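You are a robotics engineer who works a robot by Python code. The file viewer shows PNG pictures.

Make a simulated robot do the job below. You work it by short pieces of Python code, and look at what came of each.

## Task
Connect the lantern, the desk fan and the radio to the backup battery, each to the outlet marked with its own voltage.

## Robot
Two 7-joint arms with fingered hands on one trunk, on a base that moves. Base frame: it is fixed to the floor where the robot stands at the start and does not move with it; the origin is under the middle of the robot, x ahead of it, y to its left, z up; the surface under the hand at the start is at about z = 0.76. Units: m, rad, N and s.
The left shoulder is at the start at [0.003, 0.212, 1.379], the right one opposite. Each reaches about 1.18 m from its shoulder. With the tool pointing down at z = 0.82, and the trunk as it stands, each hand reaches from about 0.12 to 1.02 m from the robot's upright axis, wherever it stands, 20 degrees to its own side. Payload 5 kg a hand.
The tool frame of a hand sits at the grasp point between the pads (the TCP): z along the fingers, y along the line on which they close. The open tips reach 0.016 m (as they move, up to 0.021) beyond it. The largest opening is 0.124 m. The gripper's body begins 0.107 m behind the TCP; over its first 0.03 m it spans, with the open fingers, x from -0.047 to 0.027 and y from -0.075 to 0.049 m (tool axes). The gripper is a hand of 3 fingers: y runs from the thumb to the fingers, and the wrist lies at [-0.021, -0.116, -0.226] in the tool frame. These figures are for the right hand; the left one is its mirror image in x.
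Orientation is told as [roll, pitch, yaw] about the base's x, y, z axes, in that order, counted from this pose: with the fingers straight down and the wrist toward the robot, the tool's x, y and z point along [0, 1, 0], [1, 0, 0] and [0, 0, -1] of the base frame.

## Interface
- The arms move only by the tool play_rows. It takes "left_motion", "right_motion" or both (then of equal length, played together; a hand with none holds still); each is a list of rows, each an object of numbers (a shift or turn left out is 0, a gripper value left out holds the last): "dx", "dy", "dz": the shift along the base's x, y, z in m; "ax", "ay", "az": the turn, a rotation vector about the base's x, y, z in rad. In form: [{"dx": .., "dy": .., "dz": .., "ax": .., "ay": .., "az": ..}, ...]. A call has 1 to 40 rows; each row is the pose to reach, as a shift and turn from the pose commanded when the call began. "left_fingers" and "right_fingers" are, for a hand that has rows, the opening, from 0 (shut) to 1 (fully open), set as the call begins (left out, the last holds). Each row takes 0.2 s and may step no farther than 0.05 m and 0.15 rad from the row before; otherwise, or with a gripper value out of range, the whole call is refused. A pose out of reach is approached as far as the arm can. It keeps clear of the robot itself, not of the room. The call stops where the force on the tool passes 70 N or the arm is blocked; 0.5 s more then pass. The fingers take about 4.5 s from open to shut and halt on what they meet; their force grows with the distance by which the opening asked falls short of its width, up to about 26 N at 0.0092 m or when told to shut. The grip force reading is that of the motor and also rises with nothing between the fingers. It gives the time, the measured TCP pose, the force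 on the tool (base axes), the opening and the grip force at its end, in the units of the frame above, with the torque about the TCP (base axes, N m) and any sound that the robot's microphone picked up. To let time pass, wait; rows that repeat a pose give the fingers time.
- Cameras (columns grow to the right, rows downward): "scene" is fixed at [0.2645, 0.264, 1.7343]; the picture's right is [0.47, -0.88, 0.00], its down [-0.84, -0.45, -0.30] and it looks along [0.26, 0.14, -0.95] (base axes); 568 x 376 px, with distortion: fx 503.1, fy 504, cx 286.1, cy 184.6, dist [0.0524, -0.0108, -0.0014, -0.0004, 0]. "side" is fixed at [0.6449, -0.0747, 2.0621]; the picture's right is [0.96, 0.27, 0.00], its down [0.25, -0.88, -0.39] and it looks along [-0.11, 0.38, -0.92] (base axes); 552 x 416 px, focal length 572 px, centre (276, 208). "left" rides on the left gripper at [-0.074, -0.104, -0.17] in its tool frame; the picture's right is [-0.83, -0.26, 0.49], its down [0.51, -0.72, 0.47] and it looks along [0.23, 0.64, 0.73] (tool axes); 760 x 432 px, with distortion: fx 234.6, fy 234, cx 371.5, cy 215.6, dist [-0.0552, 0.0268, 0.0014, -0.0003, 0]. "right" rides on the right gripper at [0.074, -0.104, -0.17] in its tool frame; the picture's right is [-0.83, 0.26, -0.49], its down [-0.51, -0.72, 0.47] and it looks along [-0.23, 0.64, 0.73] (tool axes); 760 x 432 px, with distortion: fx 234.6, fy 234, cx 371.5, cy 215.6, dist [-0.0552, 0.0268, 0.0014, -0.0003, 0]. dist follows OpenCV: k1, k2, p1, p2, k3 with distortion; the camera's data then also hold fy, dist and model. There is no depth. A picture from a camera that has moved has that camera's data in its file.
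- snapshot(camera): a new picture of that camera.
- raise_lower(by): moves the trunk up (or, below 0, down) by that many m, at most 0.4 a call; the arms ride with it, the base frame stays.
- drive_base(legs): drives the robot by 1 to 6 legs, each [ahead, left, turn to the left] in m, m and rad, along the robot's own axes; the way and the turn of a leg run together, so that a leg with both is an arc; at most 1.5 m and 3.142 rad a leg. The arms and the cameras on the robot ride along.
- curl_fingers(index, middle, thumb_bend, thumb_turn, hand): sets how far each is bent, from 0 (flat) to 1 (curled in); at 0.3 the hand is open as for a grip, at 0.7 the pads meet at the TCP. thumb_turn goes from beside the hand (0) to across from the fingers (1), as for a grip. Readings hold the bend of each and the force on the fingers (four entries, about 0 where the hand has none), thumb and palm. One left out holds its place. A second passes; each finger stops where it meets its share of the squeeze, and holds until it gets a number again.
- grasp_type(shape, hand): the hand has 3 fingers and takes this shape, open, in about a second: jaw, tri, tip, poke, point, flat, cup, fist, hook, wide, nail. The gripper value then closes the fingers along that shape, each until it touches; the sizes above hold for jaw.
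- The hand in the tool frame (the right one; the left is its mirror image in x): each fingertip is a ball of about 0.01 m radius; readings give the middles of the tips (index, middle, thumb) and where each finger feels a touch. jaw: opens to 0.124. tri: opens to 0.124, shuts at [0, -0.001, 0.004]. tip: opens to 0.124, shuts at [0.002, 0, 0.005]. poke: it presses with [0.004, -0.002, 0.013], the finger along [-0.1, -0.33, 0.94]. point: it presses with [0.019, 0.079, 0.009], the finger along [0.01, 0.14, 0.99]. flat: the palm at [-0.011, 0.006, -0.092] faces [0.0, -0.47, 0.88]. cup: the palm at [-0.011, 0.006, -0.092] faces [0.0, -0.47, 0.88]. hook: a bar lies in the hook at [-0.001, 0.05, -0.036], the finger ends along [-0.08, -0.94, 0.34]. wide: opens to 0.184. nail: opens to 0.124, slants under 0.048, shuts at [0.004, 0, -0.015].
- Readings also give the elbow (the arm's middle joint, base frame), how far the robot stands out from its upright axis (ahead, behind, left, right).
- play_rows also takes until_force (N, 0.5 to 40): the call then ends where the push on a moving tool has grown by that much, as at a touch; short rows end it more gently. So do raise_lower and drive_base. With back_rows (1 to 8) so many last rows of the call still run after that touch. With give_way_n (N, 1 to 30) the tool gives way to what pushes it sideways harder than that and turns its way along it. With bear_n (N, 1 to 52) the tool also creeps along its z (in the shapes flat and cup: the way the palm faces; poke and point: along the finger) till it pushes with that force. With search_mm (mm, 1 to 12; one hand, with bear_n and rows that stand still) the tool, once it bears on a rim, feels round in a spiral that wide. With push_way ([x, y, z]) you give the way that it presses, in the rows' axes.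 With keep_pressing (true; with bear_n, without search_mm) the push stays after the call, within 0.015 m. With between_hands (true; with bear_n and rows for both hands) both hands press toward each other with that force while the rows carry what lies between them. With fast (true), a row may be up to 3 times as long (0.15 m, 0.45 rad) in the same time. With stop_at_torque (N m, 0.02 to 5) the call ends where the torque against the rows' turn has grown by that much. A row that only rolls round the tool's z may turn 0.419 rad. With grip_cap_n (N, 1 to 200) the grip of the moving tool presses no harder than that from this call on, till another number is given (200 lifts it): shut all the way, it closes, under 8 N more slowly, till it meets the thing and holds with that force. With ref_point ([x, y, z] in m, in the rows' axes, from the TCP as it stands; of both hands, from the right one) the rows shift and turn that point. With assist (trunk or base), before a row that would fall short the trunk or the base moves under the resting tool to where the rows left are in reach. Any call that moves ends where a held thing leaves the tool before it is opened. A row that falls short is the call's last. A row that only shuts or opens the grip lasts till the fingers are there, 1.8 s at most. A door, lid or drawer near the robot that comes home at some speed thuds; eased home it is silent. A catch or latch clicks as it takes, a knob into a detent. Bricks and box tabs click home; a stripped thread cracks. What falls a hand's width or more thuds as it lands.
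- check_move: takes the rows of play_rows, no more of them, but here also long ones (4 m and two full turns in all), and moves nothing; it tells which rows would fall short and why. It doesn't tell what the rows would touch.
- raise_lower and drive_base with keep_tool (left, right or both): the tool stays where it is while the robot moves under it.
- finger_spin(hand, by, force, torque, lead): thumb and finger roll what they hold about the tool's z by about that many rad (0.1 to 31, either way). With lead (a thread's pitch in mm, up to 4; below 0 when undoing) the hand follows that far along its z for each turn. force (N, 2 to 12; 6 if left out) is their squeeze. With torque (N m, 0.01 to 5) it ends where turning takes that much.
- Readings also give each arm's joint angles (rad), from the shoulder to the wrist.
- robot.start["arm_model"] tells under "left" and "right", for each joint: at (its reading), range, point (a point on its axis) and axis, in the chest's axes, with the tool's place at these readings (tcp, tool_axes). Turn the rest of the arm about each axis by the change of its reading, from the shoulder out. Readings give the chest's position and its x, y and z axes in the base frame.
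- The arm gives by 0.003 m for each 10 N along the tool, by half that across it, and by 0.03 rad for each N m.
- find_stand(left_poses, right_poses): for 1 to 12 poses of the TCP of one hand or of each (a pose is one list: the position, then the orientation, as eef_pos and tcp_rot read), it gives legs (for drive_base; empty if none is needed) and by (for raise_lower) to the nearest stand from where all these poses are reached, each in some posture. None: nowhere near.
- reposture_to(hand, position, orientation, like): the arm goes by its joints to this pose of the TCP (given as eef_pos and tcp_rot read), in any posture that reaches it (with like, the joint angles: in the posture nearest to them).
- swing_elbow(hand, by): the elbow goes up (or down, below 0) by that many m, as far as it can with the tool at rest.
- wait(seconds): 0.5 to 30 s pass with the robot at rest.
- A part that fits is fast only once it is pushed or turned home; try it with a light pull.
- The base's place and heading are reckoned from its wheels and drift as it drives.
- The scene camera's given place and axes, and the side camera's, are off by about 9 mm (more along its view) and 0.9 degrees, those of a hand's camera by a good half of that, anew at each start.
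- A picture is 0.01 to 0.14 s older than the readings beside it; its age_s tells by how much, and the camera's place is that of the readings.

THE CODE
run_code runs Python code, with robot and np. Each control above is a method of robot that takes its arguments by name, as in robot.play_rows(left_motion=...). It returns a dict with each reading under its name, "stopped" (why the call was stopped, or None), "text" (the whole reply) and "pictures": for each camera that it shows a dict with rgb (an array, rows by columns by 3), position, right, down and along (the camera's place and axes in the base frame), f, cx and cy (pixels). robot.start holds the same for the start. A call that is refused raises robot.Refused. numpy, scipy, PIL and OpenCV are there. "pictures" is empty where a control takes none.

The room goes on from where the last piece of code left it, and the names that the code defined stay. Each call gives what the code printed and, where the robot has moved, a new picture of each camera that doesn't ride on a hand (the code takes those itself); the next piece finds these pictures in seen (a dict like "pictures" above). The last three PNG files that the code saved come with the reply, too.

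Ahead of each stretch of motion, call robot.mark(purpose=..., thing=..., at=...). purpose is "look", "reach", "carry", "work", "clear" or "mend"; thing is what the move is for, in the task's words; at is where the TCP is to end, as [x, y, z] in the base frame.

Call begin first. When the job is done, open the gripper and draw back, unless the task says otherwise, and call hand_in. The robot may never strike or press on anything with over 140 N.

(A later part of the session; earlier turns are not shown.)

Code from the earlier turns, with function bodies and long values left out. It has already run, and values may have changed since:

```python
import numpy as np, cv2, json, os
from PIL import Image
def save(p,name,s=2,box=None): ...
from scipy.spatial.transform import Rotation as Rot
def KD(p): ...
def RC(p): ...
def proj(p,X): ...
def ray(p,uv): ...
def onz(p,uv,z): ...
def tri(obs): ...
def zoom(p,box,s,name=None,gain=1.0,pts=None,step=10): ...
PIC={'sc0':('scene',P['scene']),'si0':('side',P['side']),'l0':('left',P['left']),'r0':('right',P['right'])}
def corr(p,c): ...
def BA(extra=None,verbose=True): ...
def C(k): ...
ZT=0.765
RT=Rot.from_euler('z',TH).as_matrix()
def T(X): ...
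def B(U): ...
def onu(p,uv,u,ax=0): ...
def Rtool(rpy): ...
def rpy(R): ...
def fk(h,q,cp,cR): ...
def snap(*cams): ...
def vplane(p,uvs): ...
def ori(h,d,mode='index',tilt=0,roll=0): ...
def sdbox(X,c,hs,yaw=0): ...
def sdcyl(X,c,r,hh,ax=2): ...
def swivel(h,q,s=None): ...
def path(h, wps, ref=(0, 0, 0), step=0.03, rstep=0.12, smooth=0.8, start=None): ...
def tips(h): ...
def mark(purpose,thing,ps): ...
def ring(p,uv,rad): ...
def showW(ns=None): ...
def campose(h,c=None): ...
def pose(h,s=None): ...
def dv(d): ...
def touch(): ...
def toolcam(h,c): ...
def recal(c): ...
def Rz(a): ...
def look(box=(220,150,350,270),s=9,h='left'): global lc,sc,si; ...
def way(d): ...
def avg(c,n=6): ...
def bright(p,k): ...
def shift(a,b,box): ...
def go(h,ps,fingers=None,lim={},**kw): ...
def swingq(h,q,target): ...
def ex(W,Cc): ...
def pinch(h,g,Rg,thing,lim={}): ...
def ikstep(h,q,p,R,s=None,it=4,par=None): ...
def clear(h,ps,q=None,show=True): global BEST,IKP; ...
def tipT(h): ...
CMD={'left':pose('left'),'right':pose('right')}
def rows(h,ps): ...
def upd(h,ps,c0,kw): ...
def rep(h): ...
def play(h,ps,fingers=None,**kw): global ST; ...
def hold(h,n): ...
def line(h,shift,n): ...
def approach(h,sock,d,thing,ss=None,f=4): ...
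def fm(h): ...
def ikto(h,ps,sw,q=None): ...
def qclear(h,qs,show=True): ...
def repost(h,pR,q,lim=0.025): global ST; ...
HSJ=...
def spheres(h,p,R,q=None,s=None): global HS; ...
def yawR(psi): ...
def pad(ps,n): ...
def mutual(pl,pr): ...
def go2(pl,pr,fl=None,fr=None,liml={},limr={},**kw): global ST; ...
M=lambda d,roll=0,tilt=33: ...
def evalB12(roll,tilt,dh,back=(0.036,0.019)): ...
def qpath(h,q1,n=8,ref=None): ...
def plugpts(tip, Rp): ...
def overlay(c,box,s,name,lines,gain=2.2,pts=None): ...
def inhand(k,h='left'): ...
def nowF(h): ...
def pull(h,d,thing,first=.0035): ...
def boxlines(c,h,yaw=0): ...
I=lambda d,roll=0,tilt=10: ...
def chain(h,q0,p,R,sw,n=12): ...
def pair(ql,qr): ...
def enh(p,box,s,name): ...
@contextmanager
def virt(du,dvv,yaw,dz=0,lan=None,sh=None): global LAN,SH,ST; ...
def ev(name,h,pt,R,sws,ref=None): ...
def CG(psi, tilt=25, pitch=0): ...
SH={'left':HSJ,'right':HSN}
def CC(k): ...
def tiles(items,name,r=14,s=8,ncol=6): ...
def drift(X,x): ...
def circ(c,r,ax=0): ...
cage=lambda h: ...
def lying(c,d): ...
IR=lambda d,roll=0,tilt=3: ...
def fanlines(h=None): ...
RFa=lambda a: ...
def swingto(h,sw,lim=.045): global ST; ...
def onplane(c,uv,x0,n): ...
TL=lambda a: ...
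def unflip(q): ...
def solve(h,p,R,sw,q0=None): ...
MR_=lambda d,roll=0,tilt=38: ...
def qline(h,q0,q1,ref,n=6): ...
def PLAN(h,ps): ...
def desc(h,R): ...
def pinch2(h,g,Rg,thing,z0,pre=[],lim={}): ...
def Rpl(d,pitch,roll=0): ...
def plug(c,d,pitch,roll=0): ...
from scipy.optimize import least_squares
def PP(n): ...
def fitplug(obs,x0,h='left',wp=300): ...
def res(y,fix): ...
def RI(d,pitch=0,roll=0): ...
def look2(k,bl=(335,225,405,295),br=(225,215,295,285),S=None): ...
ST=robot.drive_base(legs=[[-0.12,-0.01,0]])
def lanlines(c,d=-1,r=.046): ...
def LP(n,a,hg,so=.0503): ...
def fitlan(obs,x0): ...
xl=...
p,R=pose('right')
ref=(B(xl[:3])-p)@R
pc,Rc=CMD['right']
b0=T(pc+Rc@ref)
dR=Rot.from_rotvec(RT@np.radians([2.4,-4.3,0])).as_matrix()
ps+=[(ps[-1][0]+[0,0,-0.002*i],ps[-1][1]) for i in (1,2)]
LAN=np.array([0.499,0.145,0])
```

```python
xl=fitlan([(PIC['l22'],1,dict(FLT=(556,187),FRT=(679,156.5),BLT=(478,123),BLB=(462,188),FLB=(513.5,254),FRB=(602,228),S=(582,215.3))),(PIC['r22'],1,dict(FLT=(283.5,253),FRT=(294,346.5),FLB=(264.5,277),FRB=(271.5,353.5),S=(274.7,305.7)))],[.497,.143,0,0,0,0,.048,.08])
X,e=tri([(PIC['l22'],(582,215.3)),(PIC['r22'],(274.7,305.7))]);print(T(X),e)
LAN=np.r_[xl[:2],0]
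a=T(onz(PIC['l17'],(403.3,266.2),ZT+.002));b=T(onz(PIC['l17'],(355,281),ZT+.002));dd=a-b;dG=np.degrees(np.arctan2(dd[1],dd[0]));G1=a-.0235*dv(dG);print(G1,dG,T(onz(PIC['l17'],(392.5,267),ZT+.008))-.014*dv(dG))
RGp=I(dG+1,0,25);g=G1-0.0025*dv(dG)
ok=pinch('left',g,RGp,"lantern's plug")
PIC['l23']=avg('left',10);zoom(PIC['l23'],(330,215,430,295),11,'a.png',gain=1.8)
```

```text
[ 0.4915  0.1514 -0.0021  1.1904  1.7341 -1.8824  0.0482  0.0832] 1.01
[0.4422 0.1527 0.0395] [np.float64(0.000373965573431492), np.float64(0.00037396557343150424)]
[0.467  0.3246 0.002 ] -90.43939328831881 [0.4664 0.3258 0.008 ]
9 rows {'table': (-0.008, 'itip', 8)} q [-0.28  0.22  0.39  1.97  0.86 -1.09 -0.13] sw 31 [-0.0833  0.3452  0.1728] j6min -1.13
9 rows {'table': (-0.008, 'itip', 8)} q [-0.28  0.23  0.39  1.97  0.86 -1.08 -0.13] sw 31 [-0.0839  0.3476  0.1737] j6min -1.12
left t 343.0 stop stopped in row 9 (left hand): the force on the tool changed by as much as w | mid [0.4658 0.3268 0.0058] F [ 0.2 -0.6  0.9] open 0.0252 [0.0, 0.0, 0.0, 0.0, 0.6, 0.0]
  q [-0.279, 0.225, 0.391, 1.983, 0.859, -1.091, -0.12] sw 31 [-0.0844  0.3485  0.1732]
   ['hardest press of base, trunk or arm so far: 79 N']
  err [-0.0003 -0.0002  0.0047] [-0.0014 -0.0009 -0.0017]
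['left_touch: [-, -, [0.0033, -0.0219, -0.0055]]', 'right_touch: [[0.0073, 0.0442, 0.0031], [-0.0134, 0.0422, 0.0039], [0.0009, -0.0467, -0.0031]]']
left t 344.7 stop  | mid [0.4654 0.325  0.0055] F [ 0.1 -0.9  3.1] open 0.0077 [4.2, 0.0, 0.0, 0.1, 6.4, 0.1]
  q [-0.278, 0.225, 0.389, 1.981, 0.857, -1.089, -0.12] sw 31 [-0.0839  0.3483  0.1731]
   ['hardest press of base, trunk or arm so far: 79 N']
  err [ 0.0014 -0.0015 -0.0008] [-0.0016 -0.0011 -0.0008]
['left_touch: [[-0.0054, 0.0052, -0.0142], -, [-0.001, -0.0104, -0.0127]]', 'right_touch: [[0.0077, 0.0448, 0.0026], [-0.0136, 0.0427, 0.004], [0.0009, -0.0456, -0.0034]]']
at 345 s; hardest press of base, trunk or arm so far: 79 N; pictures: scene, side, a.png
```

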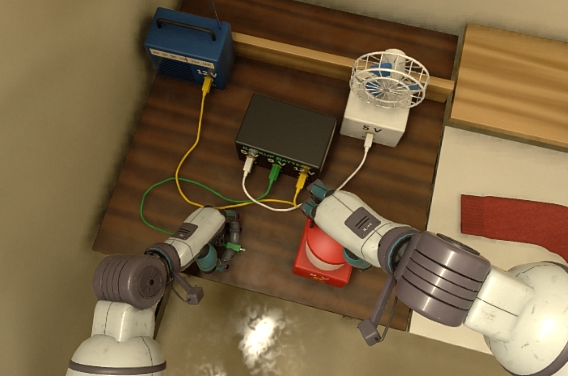

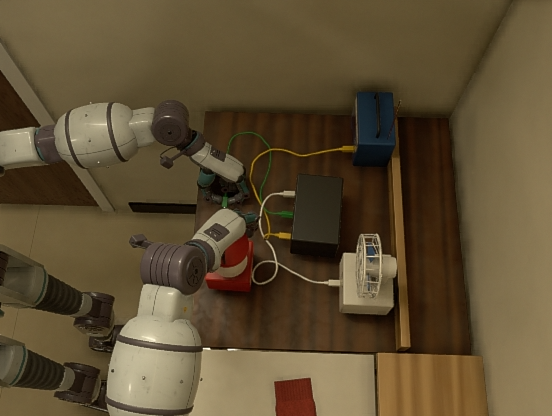

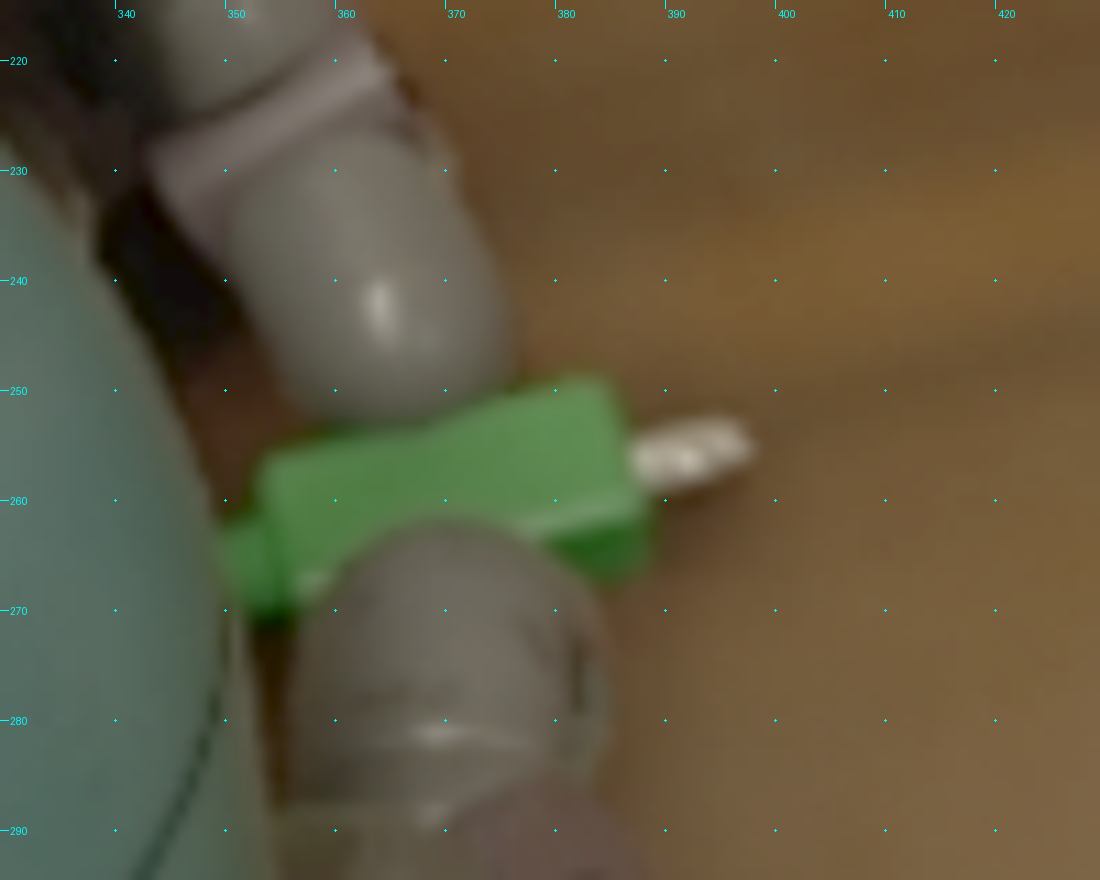

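```python
PIC['r23']=avg('right',10)
obs=[(PIC['l23'],1,dict(FLT=(384.5,247.7),FRT=(388.5,260),FRB=(387.9,266.7),BLT=(352.5,256),BRT=(355.5,268.5),tip=(397.7,254.7)))]
s=least_squares(res,[.466,.324,.0015,-90],args=([0,0],),x_scale=[.001]*3+[1]);print(s.x,s.fun.round(1))
x,TIP,RPL=fitplug(obs,[.466,.324,.0015,-90,0,0]);print(TIP)
s=least_squares(lambda y:res([y[0],y[1],.0017,y[2]],[0,0]),[.466,.324,-90],x_scale=[.001]*2+[1]);print(s.x,s.fun.round(1))
p,R=pose('left');Rp=Rpl(s.x[2],0,0);TIP=(B([s.x[0],s.x[1],.0017])+.0235*Rp[:,0]-p)@R;RPL=R.T@Rp;print(TIP,RPL[:,0])
SL=np.array([0.4422,0.1527,0.0380]);DL=-2
SH['right']=[(n,(v[0],v[1]*(0.72 if n in('itip','mtip','ttip') else .85 if n in('idip','mdip','tip') else 1),v[2]),r) for n,v,r in HSJ]
qL0=np.array(ST['left_joint angles']);qr=np.array(ST['right_joint angles'])
for roll in (-25,-36,-45):
    R=RI(DL,0,roll);print(desc('left',R));ev('ins','left',SL+.0095*dv(DL),R,[20,40],ref=TIP);print(pair(chain('left',qL0,B(SL+.0095*dv(DL))-R@TIP,R,25),qr))
t=tipT('left')
pl=path('left',[(t+[0,0,0.025],CMD['left'][1]),([0.425,0.225,0.045],RI(-50,0,-20)),(SL-.032*dv(DL)+[0,.012,0],RI(DL-6,0,-40)),(SL-.016*dv(DL),RI(DL,0,-42))],ref=TIP,step=0.012,rstep=0.07)
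for n in (10,20,40):clear('left',pl[:n])
for sw in (42,50):
    q=swingq('left',qL0,sw);qclear('left',[q]);clear('left',pl,q)
```

```text
[  0.4682   0.323   -0.0028 -91.4166] [-0.   0.3 -0.3 -0.1  1.  -0.   0.1  0.  -0.4 -0.1 -0.4 -0.1]
plug [  0.4667   0.3233   0.0001 -89.514   -3.8336   2.1112] rms 0.27
 pinch in plug axes [-0.002  -0.0011  0.0053]  axis in tool [-0.8752 -0.0005  0.4837] rel tilt 28.9
[-0.0242 -0.0016  0.0013]
[  0.4657   0.3233 -91.3304] [ 0.1 -0.  -0.  -0.1  1.3  0.1 -0.5 -0.  -0.9  0.1  0.1 -0.2]
[-0.0256 -0.0033 -0.0015] [-0.9052 -0.0322  0.4239]
idx d 11 el 22  y_z -25
ins 20 [-0.18  0.38 -0.41  2.27 -0.19 -1.7   2.37] e0.000 {'lan': (0.005, 'itip')}
ins 40 [ 0.    0.64 -0.68  2.27 -0.02 -1.73  2.7 ] e0.000 {'wall': (0.04, 'elbow'), 'lan': (0.005, 'itip')}
(0.004, 'cam', 'tb')
idx d 15 el 19  y_z -36
ins 20 [-0.25  0.33 -0.26  2.29 -0.   -1.57  2.31] e0.000 {'lan': (0.005, 'itip')}
ins 40 [-0.13  0.62 -0.49  2.29  0.12 -1.55  2.63] e0.000 {'wall': (0.04, 'elbow'), 'lan': (0.005, 'itip')}
(0.032, 'cam', 'tb')
idx d 17 el 16  y_z -45
ins 20 [-0.3   0.28 -0.14  2.28  0.17 -1.48  2.22] e0.000 {'lan': (0.005, 'itip')}
ins 40 [-0.22  0.59 -0.35  2.28  0.25 -1.41  2.56] e0.000 {'wall': (0.046, 'elbow'), 'lan': (0.005, 'itip')}
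(0.056, 'cam', 'imcp')
10 rows {'table': (0.002, 'itip', 0), 'lan': (0.064, 'ttip', 9)} q [-0.29 -0.03  0.4   2.22  0.41 -1.31  0.4 ] sw 12 [-0.1063  0.2284  0.1613] j6min -1.31
10 rows {'table': (0.002, 'itip', 0), 'lan': (0.064, 'ttip', 9)} q [-0.33  0.06  0.34  2.22  0.42 -1.26  0.5 ] sw 18 [-0.117   0.27    0.1683] j6min -1.26
20 rows {'table': (0.002, 'itip', 0), 'lan': (0.033, 'itip', 19)} q [-0.27 -0.41  0.4   2.33  0.01 -1.45  0.86] sw -20 [-0.0992  0.0521  0.1895] j6min -1.45
20 rows {'table': (0.002, 'itip', 0), 'lan': (0.033, 'itip', 19)} q [-0.37 -0.12  0.21  2.33  0.08 -1.44  1.19] sw -0 [-0.141   0.1846  0.1762] j6min -1.44
28 rows {'table': (0.002, 'itip', 0), 'lan': (0.03, 'itip', 27), 'other': (0.065, 'cam', 27)} q [-0.23 -0.68  0.43  2.32 -0.18 -1.43  1.18] sw -46 [-0.0666 -0.0644  0.2437] j6min -1.46
28 rows {'table': (0.002, 'itip', 0), 'lan': (0.03, 'itip', 27), 'other': (0.065, 'cam', 27)} q [-0.37 -0.19  0.09  2.32 -0.05 -1.5   1.72] sw -13 [-0.1408  0.1438  0.181 ] j6min -1.50
{'table': (-0.004, 'ttip', 0), 'plug9': (0.074, 'ipip', 0)} [-0.33  0.36  0.3   1.98  0.89 -0.97 -0.  ] sw 41 [-0.0918  0.4077  0.1981]
28 rows {'table': (0.002, 'itip', 0), 'lan': (0.03, 'itip', 27), 'other': (0.065, 'cam', 27)} q [-0.28 -0.56  0.33  2.32 -0.15 -1.45  1.32] sw -38 [-0.0947 -0.0177  0.222 ] j6min -1.47
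28 rows {'table': (0.002, 'itip', 0), 'lan': (0.03, 'itip', 27), 'other': (0.065, 'cam', 27)} q [-0.37 -0.16  0.07  2.32 -0.04 -1.5   1.76] sw -11 [-0.1421  0.1604  0.1791] j6min -1.50
{'wall': (0.066, 'fore0.2', 0), 'table': (-0.004, 'ttip', 0), 'plug9': (0.074, 'ipip', 0)} [-0.36  0.48  0.22  1.98  0.9  -0.87  0.1 ] sw 50 [-0.0909  0.4552  0.2231]
28 rows {'wall': (0.066, 'fore0.2', 1), 'table': (0.002, 'itip', 0), 'lan': (0.03, 'itip', 27), 'other': (0.065, 'cam', 27)} q [-0.32 -0.46  0.26  2.32 -0.13 -1.47  1.43] sw -31 [-0.113   0.0234  0.2073] j6min -1.48
28 rows {'wall': (0.066, 'fore0.2', 0), 'table': (0.002, 'itip', 0), 'lan': (0.03, 'itip', 27), 'other': (0.065, 'cam', 27)} q [-0.37 -0.13  0.06  2.32 -0.03 -1.5   1.79] sw -9 [-0.1426  0.173   0.1779] j6min -1.50
at 345 s; hardest press of base, trunk or arm so far: 79 N; pictures: none, as the robot has not moved
```

```python
print(ST['left_fingertips'])
ps=line('left',[0,0,0.003],1)+line('left',[0,0,0.008],1)+line('left',[-0.001,-0.002,0.015],1)+line('left',[-0.002,-0.006,0.021],1)
mark('carry',"lantern's plug",pl);play('left',ps,0.0,grip_cap_n=10);touch();print(ST['left_fingertips'])
PIC['l24']=avg('left',10);PIC['r24']=avg('right',10)
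p,R=pose('left');L=plugpts(p+R@TIP,R@RPL)
a=overlay(PIC['l24'],(335,225,415,295),11,None,L,gain=1.8);b=overlay(PIC['r24'],(235,165,315,235),11,None,L,gain=1.8)
im=Image.new('RGB',(1760,770));im.paste(a,(0,0));im.paste(b,(880,0));im.save('a.png')
```

```text
[[-0.006, 0.0115, -0.014], [0.0132, -0.0053, -0.0651], [-0.0027, -0.0171, -0.0173]]
left t 345.9 stop  | mid [0.4621 0.3203 0.0262] F [-0.3 -0.2 -0.4] open 0.0072 [4.5, 0.1, 0.0, 0.1, 4.4, 0.0]
  q [-0.286, 0.227, 0.393, 2.033, 0.843, -1.119, -0.082] sw 31 [-0.0873  0.3497  0.1746]
   ['hardest press of base, trunk or arm so far: 79 N']
  err [-0.      0.0008  0.0007] [ 0.001  -0.0003 -0.0013]
['left_touch: [[-0.006, 0.005, -0.014], -, [-0.0032, -0.0081, -0.0156]]', 'right_touch: [[0.0079, 0.044, 0.0029], [-0.0123, 0.0424, 0.0034], [0.0015, -0.0463, -0.0033]]']
[[-0.006, 0.0115, -0.014], [0.0131, -0.0049, -0.0677], [-0.0027, -0.0171, -0.0173]]
at 346 s; hardest press of base, trunk or arm so far: 79 N; pictures: scene, side, a.png
```

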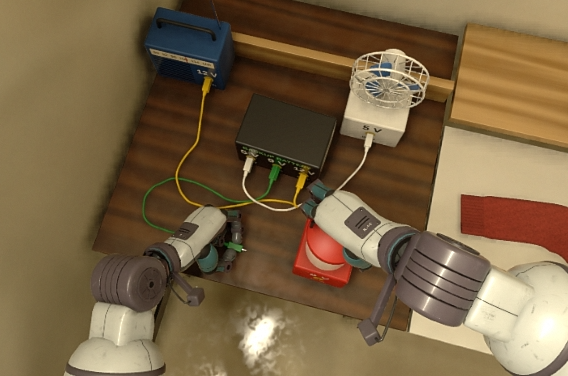

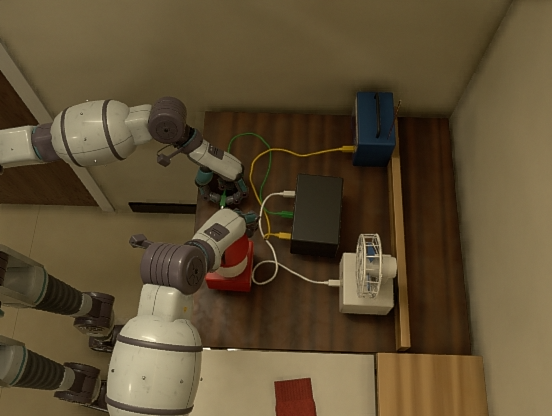

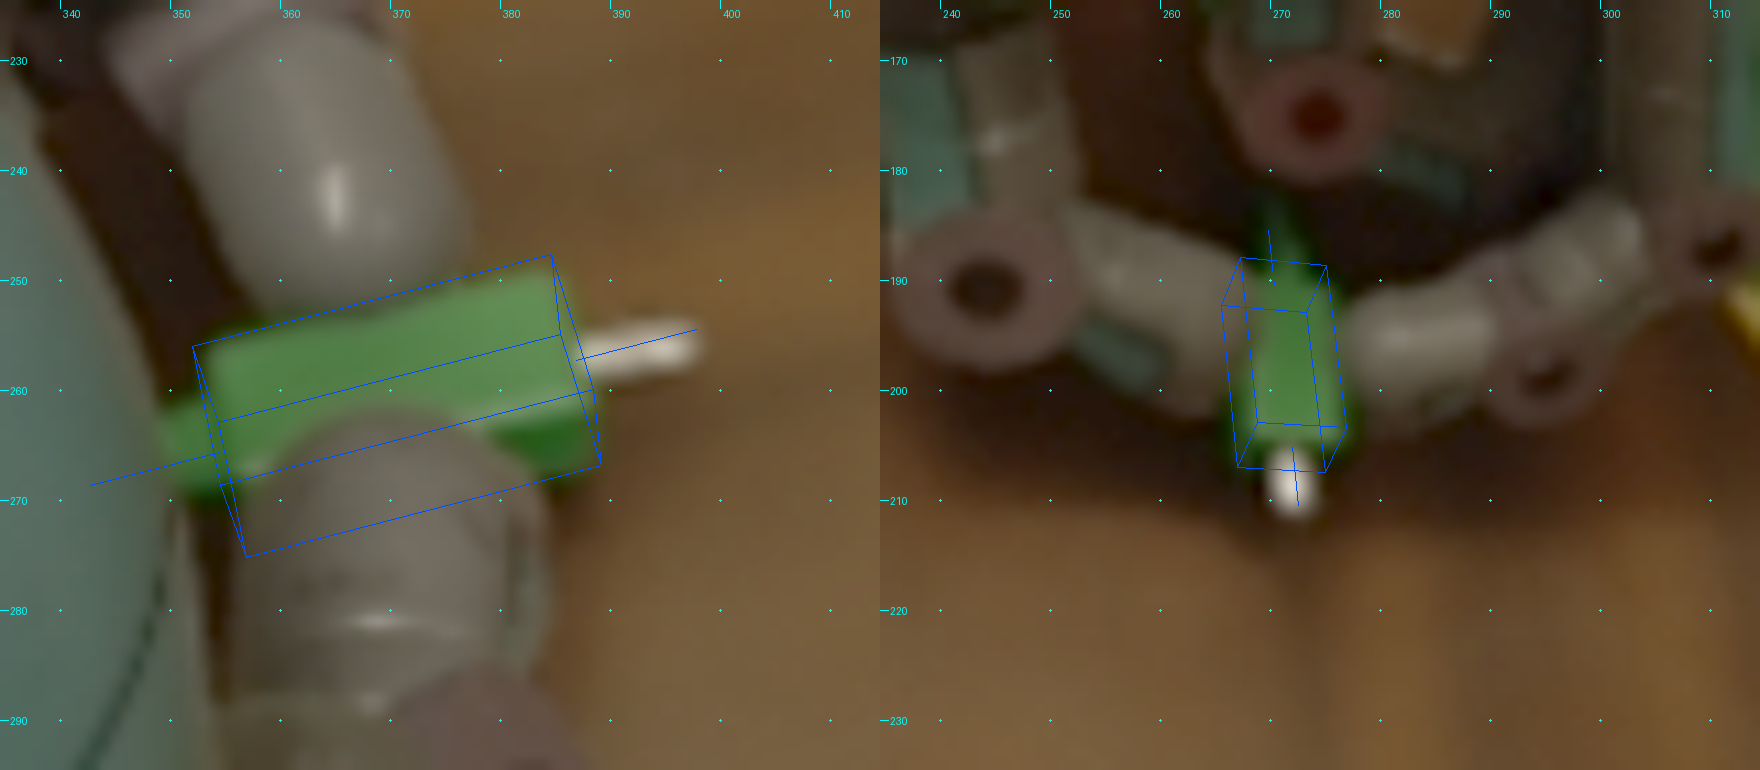

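```python
pl=path('left',[([0.428,0.225,0.040],RI(-50,0,-20)),(SL-.022*dv(DL)+[0,.014,0],RI(DL-8,0,-38)),(SL-.014*dv(DL),RI(DL,0,-41))],ref=TIP,step=0.012,rstep=0.07)
print(len(pl));clear('left',pl)
pa=path('left',[([0.428,0.225,0.040],RI(-50,0,-20)),([0.424,0.195,0.039],RI(-30,0,-29))],ref=TIP,step=0.012,rstep=0.07)
go('left',pa);touch()
```

```text
26
26 rows {'table': (0.012, 'ipip', 25), 'lan': (0.027, 'itip', 18), 'other': (0.061, 'cam', 25)} q [-0.22 -0.69  0.42  2.32 -0.21 -1.42  1.18] sw -47 [-0.0654 -0.0674  0.2457] j6min -1.45
26 rows {'table': (0.012, 'ipip', 25), 'lan': (0.027, 'itip', 18), 'other': (0.061, 'cam', 25)} q [-0.36 -0.19  0.08  2.32 -0.07 -1.5   1.73] sw -13 [-0.1392  0.1447  0.1802] j6min -1.50
18 rows {'table': (0.017, 'itip', 0), 'lan': (0.027, 'itip', 17)} q [-0.25 -0.4   0.38  2.32 -0.04 -1.47  0.85] sw -20 [-0.0903  0.0549  0.1854] j6min -1.47
18 rows {'table': (0.017, 'itip', 0), 'lan': (0.027, 'itip', 17)} q [-0.34 -0.1   0.19  2.32  0.05 -1.47  1.18] sw -0 [-0.1296  0.1911  0.1709] j6min -1.47
left t 350.0 stop  | mid [0.4035 0.2089 0.0425] F [ 0.4 -0.5  0.4] open 0.0074 [4.9, 0.0, 0.0, 0.1, 4.7, 0.0]
  q [-0.375, 0.103, 0.086, 2.313, 0.105, -1.452, 1.4] sw 13 [-0.1334  0.2829  0.1772]
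   ['hardest press of base, trunk or arm so far: 79 N']
  err [ 0.0005 -0.0001  0.0001] [-0.004   0.0037 -0.0003]
['left_touch: [[-0.0055, 0.0049, -0.0129], -, [-0.0029, -0.0079, -0.0153]]', 'right_touch: [[0.0072, 0.0448, 0.0031], [-0.0141, 0.0415, 0.0039], [0.0015, -0.046, -0.0024]]']
at 350 s; hardest press of base, trunk or arm so far: 79 N; pictures: scene, side
```

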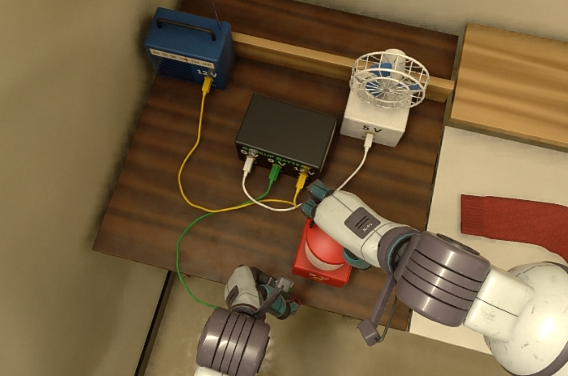

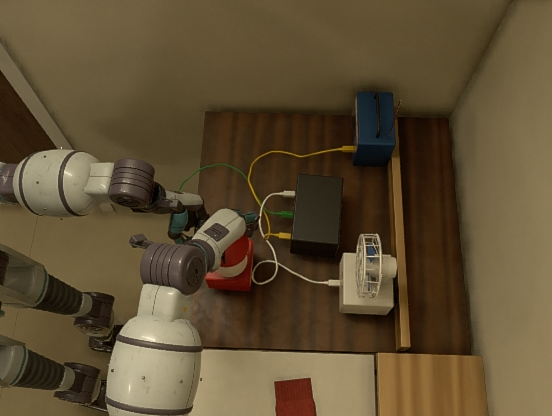

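```python
pl=path('left',[(SL-.019*dv(DL)+[0,.012,0.001],RI(DL-7,0,-37)),(SL-.014*dv(DL)+[0,0,.001],RI(DL,0,-40))],ref=TIP,step=0.009,rstep=0.06)
mark('carry',"lantern's plug",pl);go('left',pl);touch()
mark('work','lantern',hold('right',1));play('right',hold('right',5),bear_n=14,push_way=[0,0,-1],keep_pressing=True);fm('right')
look2('25',(335,215,425,295),(235,265,305,345),SL)
```

```text
10 rows {'table': (0.014, 'ipip', 9), 'lan': (0.026, 'itip', 2), 'other': (0.057, 'cam', 9)} q [-0.37 -0.19  0.08  2.32 -0.1  -1.5   1.73] sw -14 [-0.1392  0.1414  0.1808] j6min -1.50
10 rows {'table': (0.014, 'ipip', 9), 'lan': (0.026, 'itip', 2), 'other': (0.057, 'cam', 9)} q [-0.37 -0.03 -0.01  2.32 -0.05 -1.51  1.9 ] sw -3 [-0.1394  0.2149  0.1746] j6min -1.51
left t 352.5 stop  | mid [0.403  0.1567 0.0432] F [0.  0.2 0. ] open 0.0074 [4.9, 0.1, 0.1, 0.0, 4.8, 0.1]
  q [-0.367, 0.119, -0.096, 2.321, -0.009, -1.513, 2.066] sw 6 [-0.1295  0.2837  0.1758]
   ['hardest press of base, trunk or arm so far: 79 N']
  err [-0.0001  0.0004  0.0011] [ 0.0005 -0.0008  0.0008]
['left_touch: [[-0.0049, 0.0048, -0.0128], -, [-0.0036, -0.0081, -0.0157]]', 'right_touch: [[0.0074, 0.0444, 0.0029], [-0.0129, 0.0415, 0.0044], [0.0022, -0.0461, -0.0026]]']
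right t 353.6 stop  | mid [0.4909 0.1491 0.1775] F [-2.5  2.2  5.1] open 0.0809 [14.9, 6.0, 0.1, 0.0, 19.3, 0.0]
  q [0.96, 0.421, -1.346, 2.098, 0.565, -1.178, 0.527] sw 60 [ 0.3482 -0.3962  0.3225]
   ['hardest press of base, trunk or arm so far: 79 N']
  err [-0.0022  0.0044  0.0068] [-0.0034  0.0026 -0.0012]
tool F,M [ 3.151   0.6493 -5.1874] [ 0.0707 -0.0397  0.0045]
at 354 s; hardest press of base, trunk or arm so far: 79 N; pictures: scene, side, a.png
```

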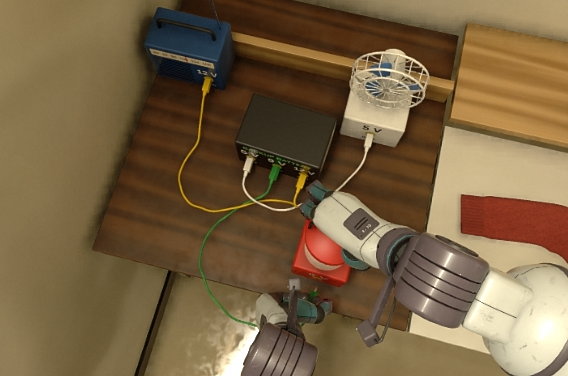

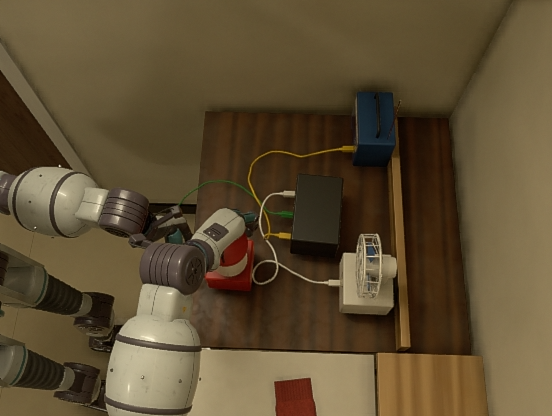

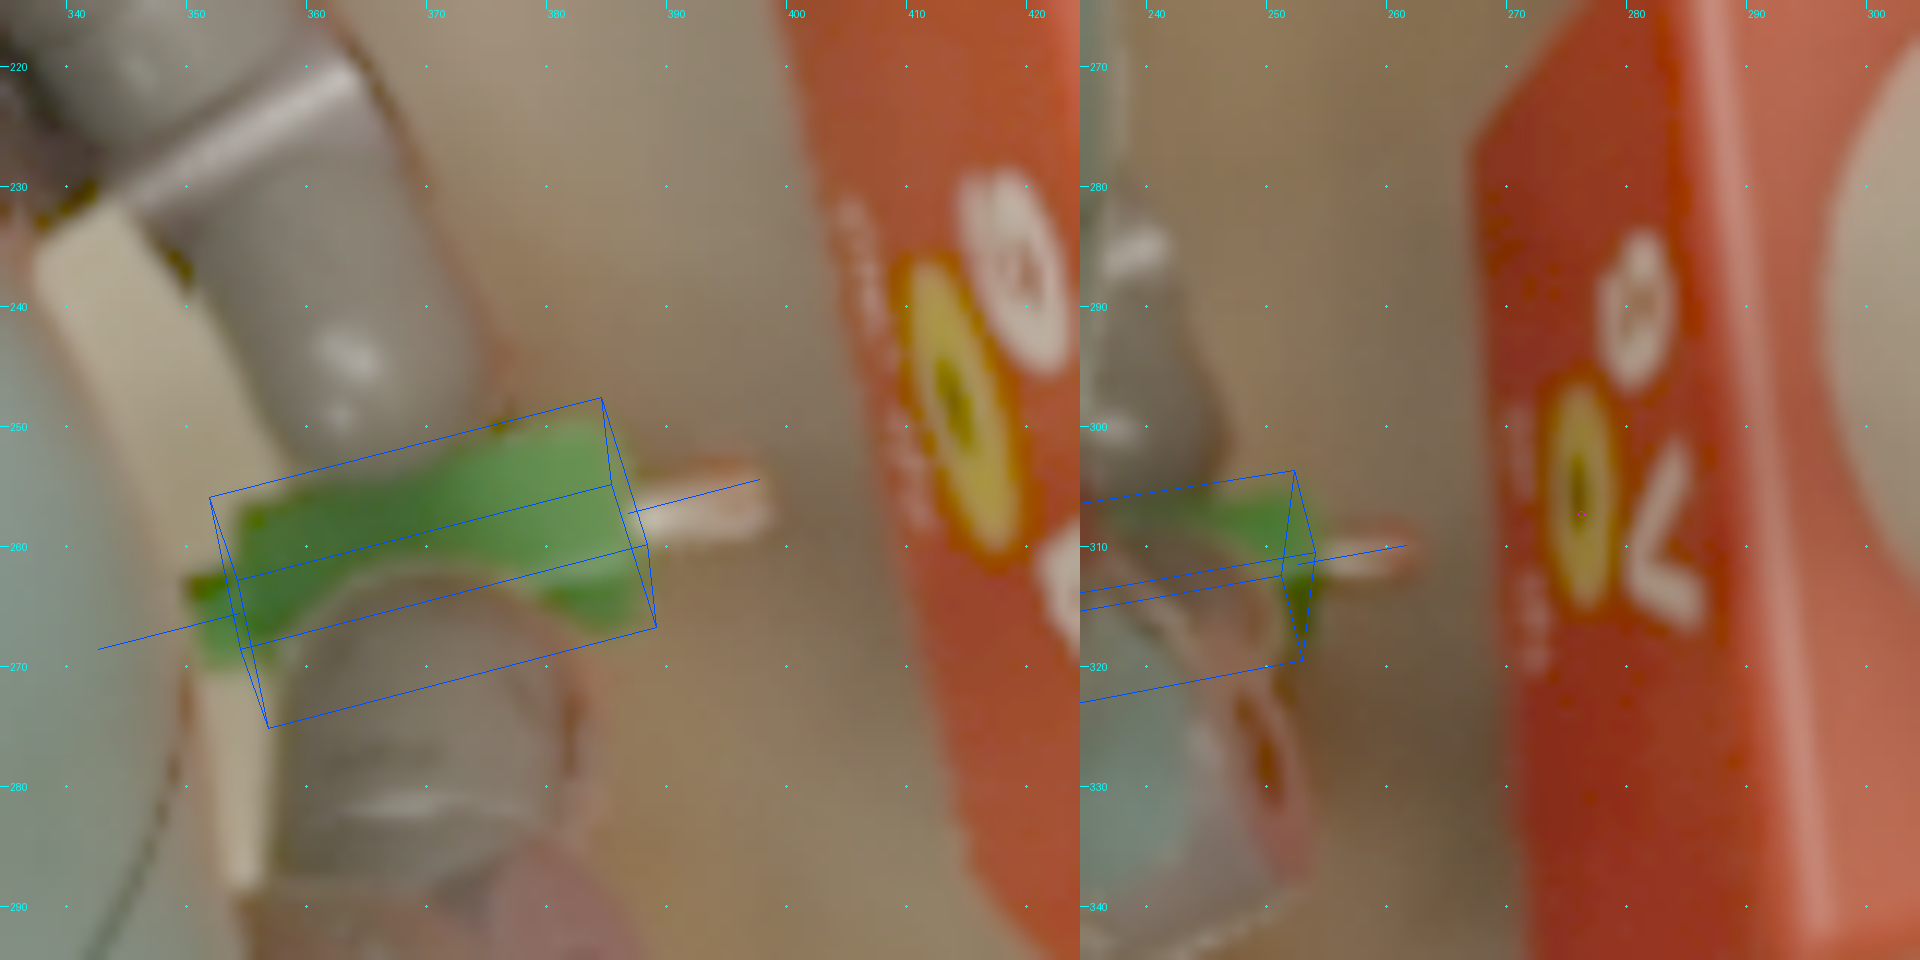

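```python
play('right',line('right',[-0.0015,0.0025,0],1)*5,bear_n=25,push_way=[0,0,-1],keep_pressing=True);fm('right');touch()
look2('26',(335,215,425,295),(235,265,305,345),SL)
PIC['c26']=avg('scene',12);zoom(PIC['c26'],(285,255,355,315),14,'b.png',gain=1.6,pts=[proj(PIC['c26'],B(SL)),proj(PIC['c26'],B(tipT('left')))])
zoom(PIC['l26'],(300,100,600,400),3,'c.png',gain=1.4,step=50)
```

```text
right t 354.9 stop  | mid [0.4924 0.1516 0.1691] F [-1.6 -0.4  6.7] open 0.0767 [13.9, 2.6, 0.0, 0.0, 16.7, 0.0]
  q [0.948, 0.417, -1.351, 2.087, 0.55, -1.166, 0.527] sw 60 [ 0.3449 -0.3945  0.3176]
   ['hardest press of base, trunk or arm so far: 79 N']
  err [-0.0009  0.0025 -0.0074] [-0.0022  0.0031 -0.0049]
tool F,M [ 0.7499 -0.7659 -6.8074] [ 0.0783 -0.003   0.0571]
['left_touch: [[-0.0046, 0.0051, -0.0128], -, [-0.0033, -0.0076, -0.0153]]', 'right_touch: [[0.0085, 0.0466, -0.0054], [-0.0125, 0.0432, -0.0041], [0.0011, -0.0436, -0.0104]]']
at 355 s; hardest press of base, trunk or arm so far: 79 N; pictures: scene, side, a.png, b.png, c.png
```

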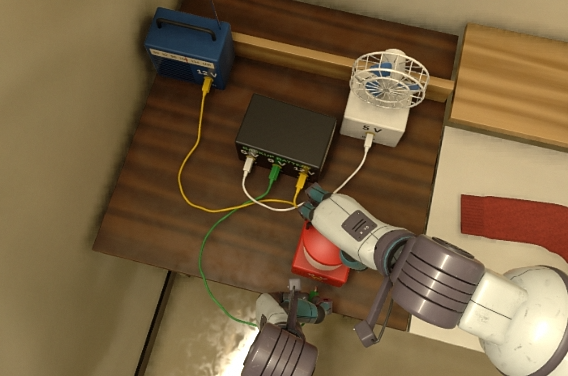

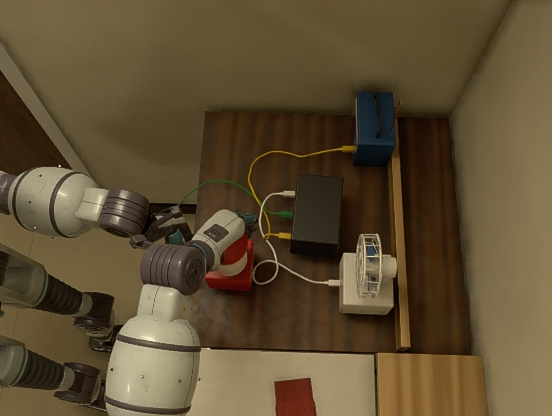

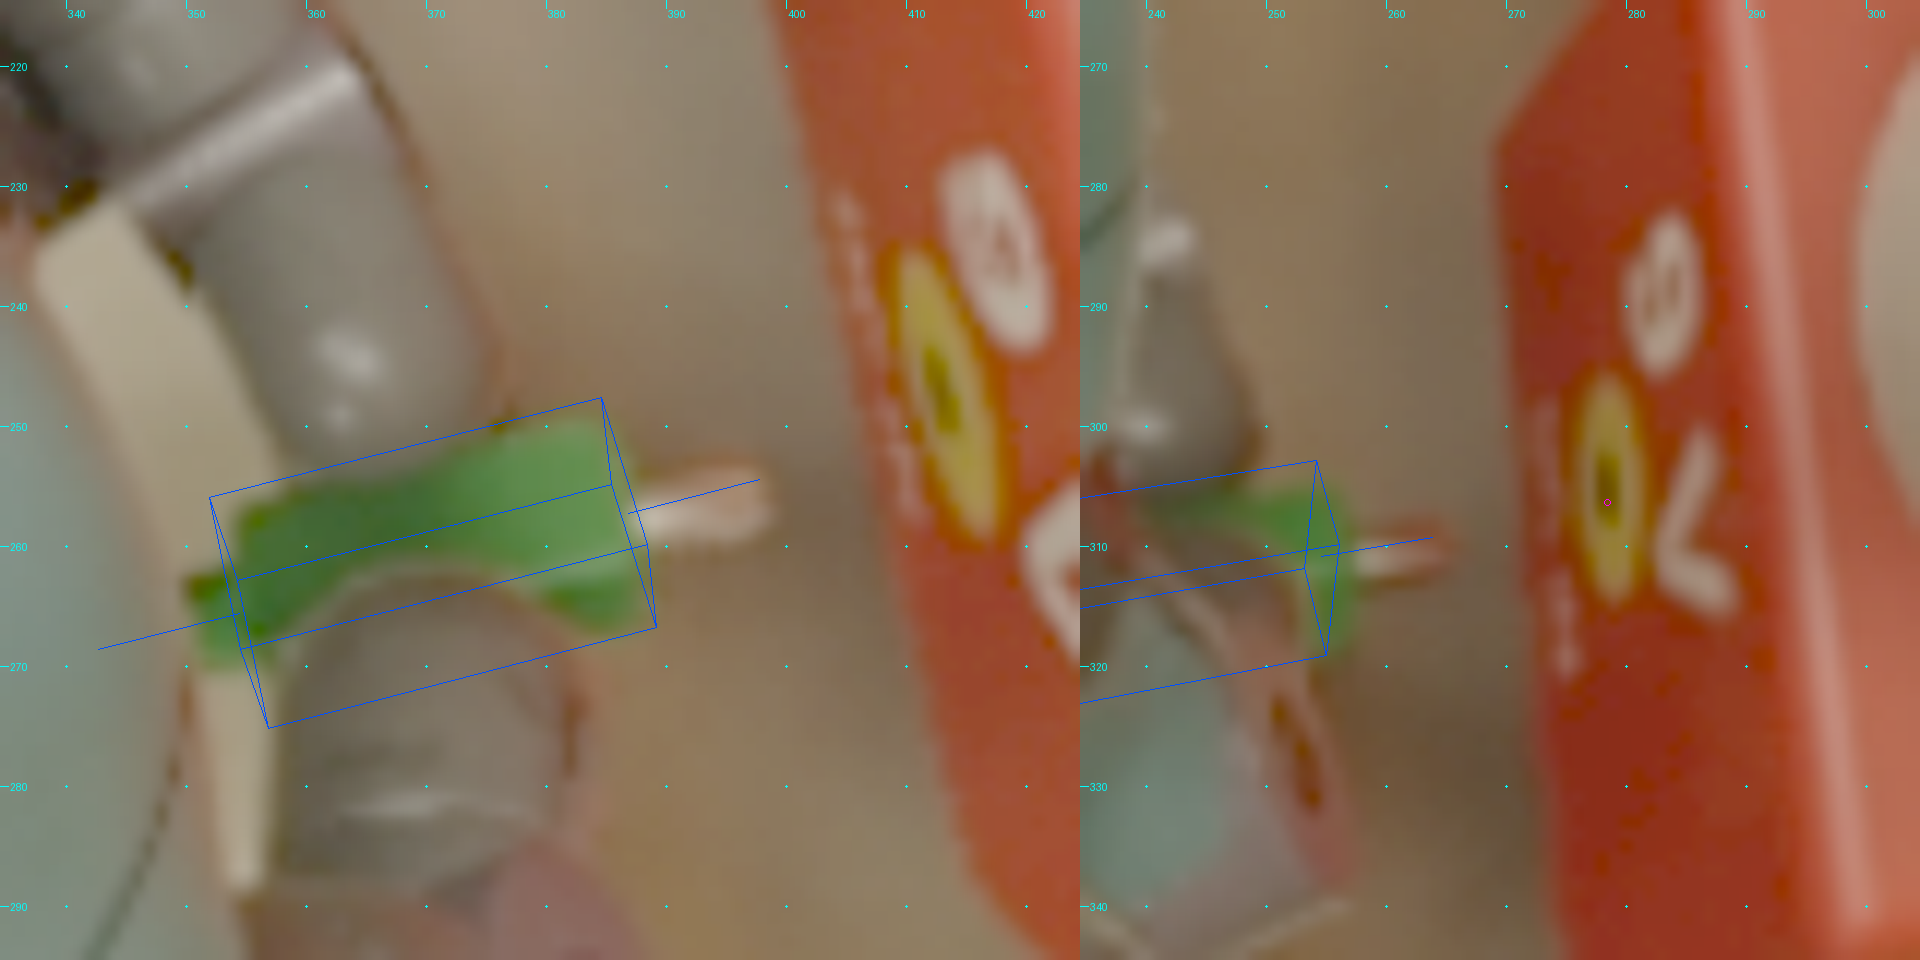

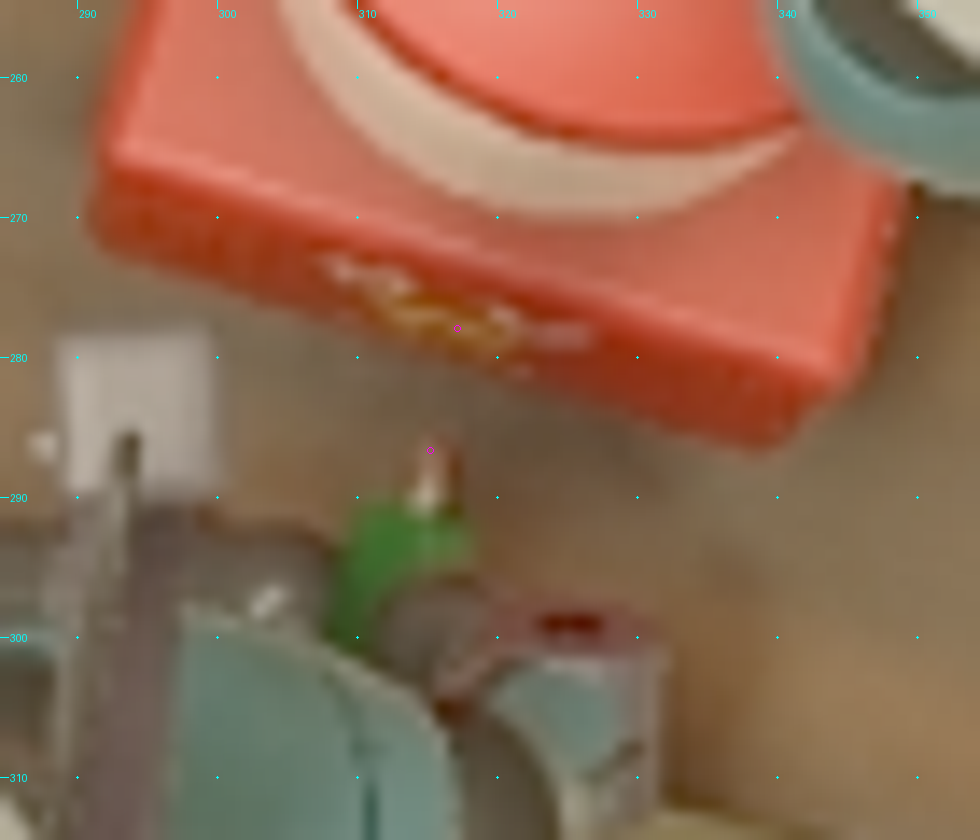

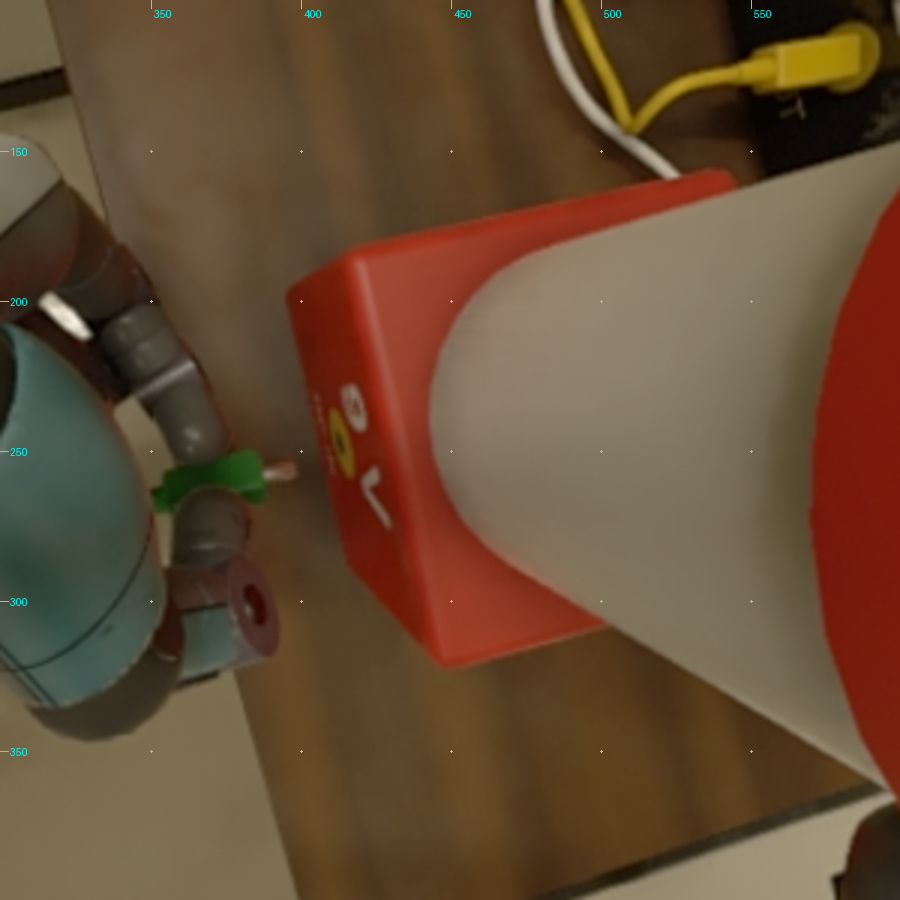

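```python
S_,e=tri([(PIC['l26'],(413,247.3)),(PIC['r26'],(278.5,305))]);t_,e2=tri([(PIC['l26'],(398.5,256)),(PIC['r26'],(265.3,310))]);print(T(S_),e,T(t_),e2,tipT('left'))
for z in (.036,.0375,.039):print(T(onz(PIC['l26'],(413,247.3),ZT+z)),T(onz(PIC['r26'],(278.5,305),ZT+z)))
x,tp,Rr=fitplug([(PIC['l26'],1,dict(FLT=(385,248.5),FRT=(388.3,261),FRB=(387.3,267),BLT=(353,256.3),tip=(398.5,256))),(PIC['r26'],.5,dict(tip=(265.3,310),FLT=(256,304),FRB=(256.5,319.5)))],np.r_[tipT('left')-.0235*dv(-2),-2,0,-40]);print(tp,TIP)
a=T(onz(PIC['l26'],(417,183),ZT+.079));b=T(onz(PIC['l26'],(448,323),ZT+.079));print(a,b,np.degrees(np.arctan2(*(a-b)[[1,0]]))-90)
print(T(pose('right')[0]))
```

```text
[0.4411 0.1542 0.039 ] [np.float64(0.0010436807659972684), np.float64(0.0010436807659974278)] [0.4263 0.1513 0.0417] [np.float64(0.0005135473904747773), np.float64(0.0005135473904748823)] [0.4257 0.1525 0.0402]
[0.4407 0.1539 0.036 ] [0.443  0.1546 0.036 ]
[0.4404 0.1542 0.0375] [0.4426 0.1543 0.0375]
[0.4401 0.1545 0.039 ] [0.4422 0.1541 0.039 ]
plug [  0.4023   0.153    0.0394  -3.7638   0.4103 -35.6114] rms 0.59
 pinch in plug axes [-0.0018 -0.0003  0.0046]  axis in tool [-0.898  -0.0618  0.4356] rel tilt 25.8
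[-0.0251 -0.0037 -0.0005] [-0.0256 -0.0033 -0.0015]
[0.4469 0.2032 0.079 ] [0.4415 0.1044 0.079 ] -3.0979115828506423
[0.4956 0.1487 0.1732]
at 355 s; hardest press of base, trunk or arm so far: 79 N; pictures: none, as the robot has not moved
```

```python
TIP=tp;RPL=Rr;SL=np.array([0.4403,0.1543,0.038]);DL=-3
print((CMD['left'][0]-pose('left')[0])@RT)
e=approach('left',SL+[0,0,-0.0006],DL,"lantern's plug",ss=[-.011,-.007,-.004,-.0025],f=4);rep('right')
look2('27',(335,215,425,295),(235,265,305,345),SL)
```

```text
[ 0.0025  0.0008 -0.0009]
left t 357.0 stop  | mid [0.4125 0.1594 0.0408] F [0.5 0.4 0. ] open 0.0074 [5.0, 0.1, 0.1, 0.0, 4.8, 0.0]
  q [-0.323, 0.239, -0.155, 2.309, 0.038, -1.518, 2.19] sw 15 [-0.1041  0.3362  0.1761]
   ['hardest press of base, trunk or arm so far: 79 N']
  err [-0.0002  0.0009 -0.0003] [ 0.0016 -0.0017  0.0011]
['left_touch: [[-0.0053, 0.0049, -0.0134], -, [-0.0035, -0.0081, -0.0147]]', 'right_touch: [[0.01, 0.0462, -0.0136], -, [-0.0001, -0.04, 0.0028]]']
depth,lat,z [-0.0027  0.0009 -0.0003]
right t 357.0 stop  | mid [0.495  0.1504 0.1614] F [-1.5 -0.6 13.2] open 0.0732 [10.2, 0.0, 0.0, 0.1, 11.0, 0.1]
  q [0.948, 0.417, -1.353, 2.082, 0.541, -1.161, 0.522] sw 60 [ 0.344  -0.3955  0.3123]
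   ['hardest press of base, trunk or arm so far: 79 N']
at 357 s; hardest press of base, trunk or arm so far: 79 N; pictures: scene, side, a.png
```

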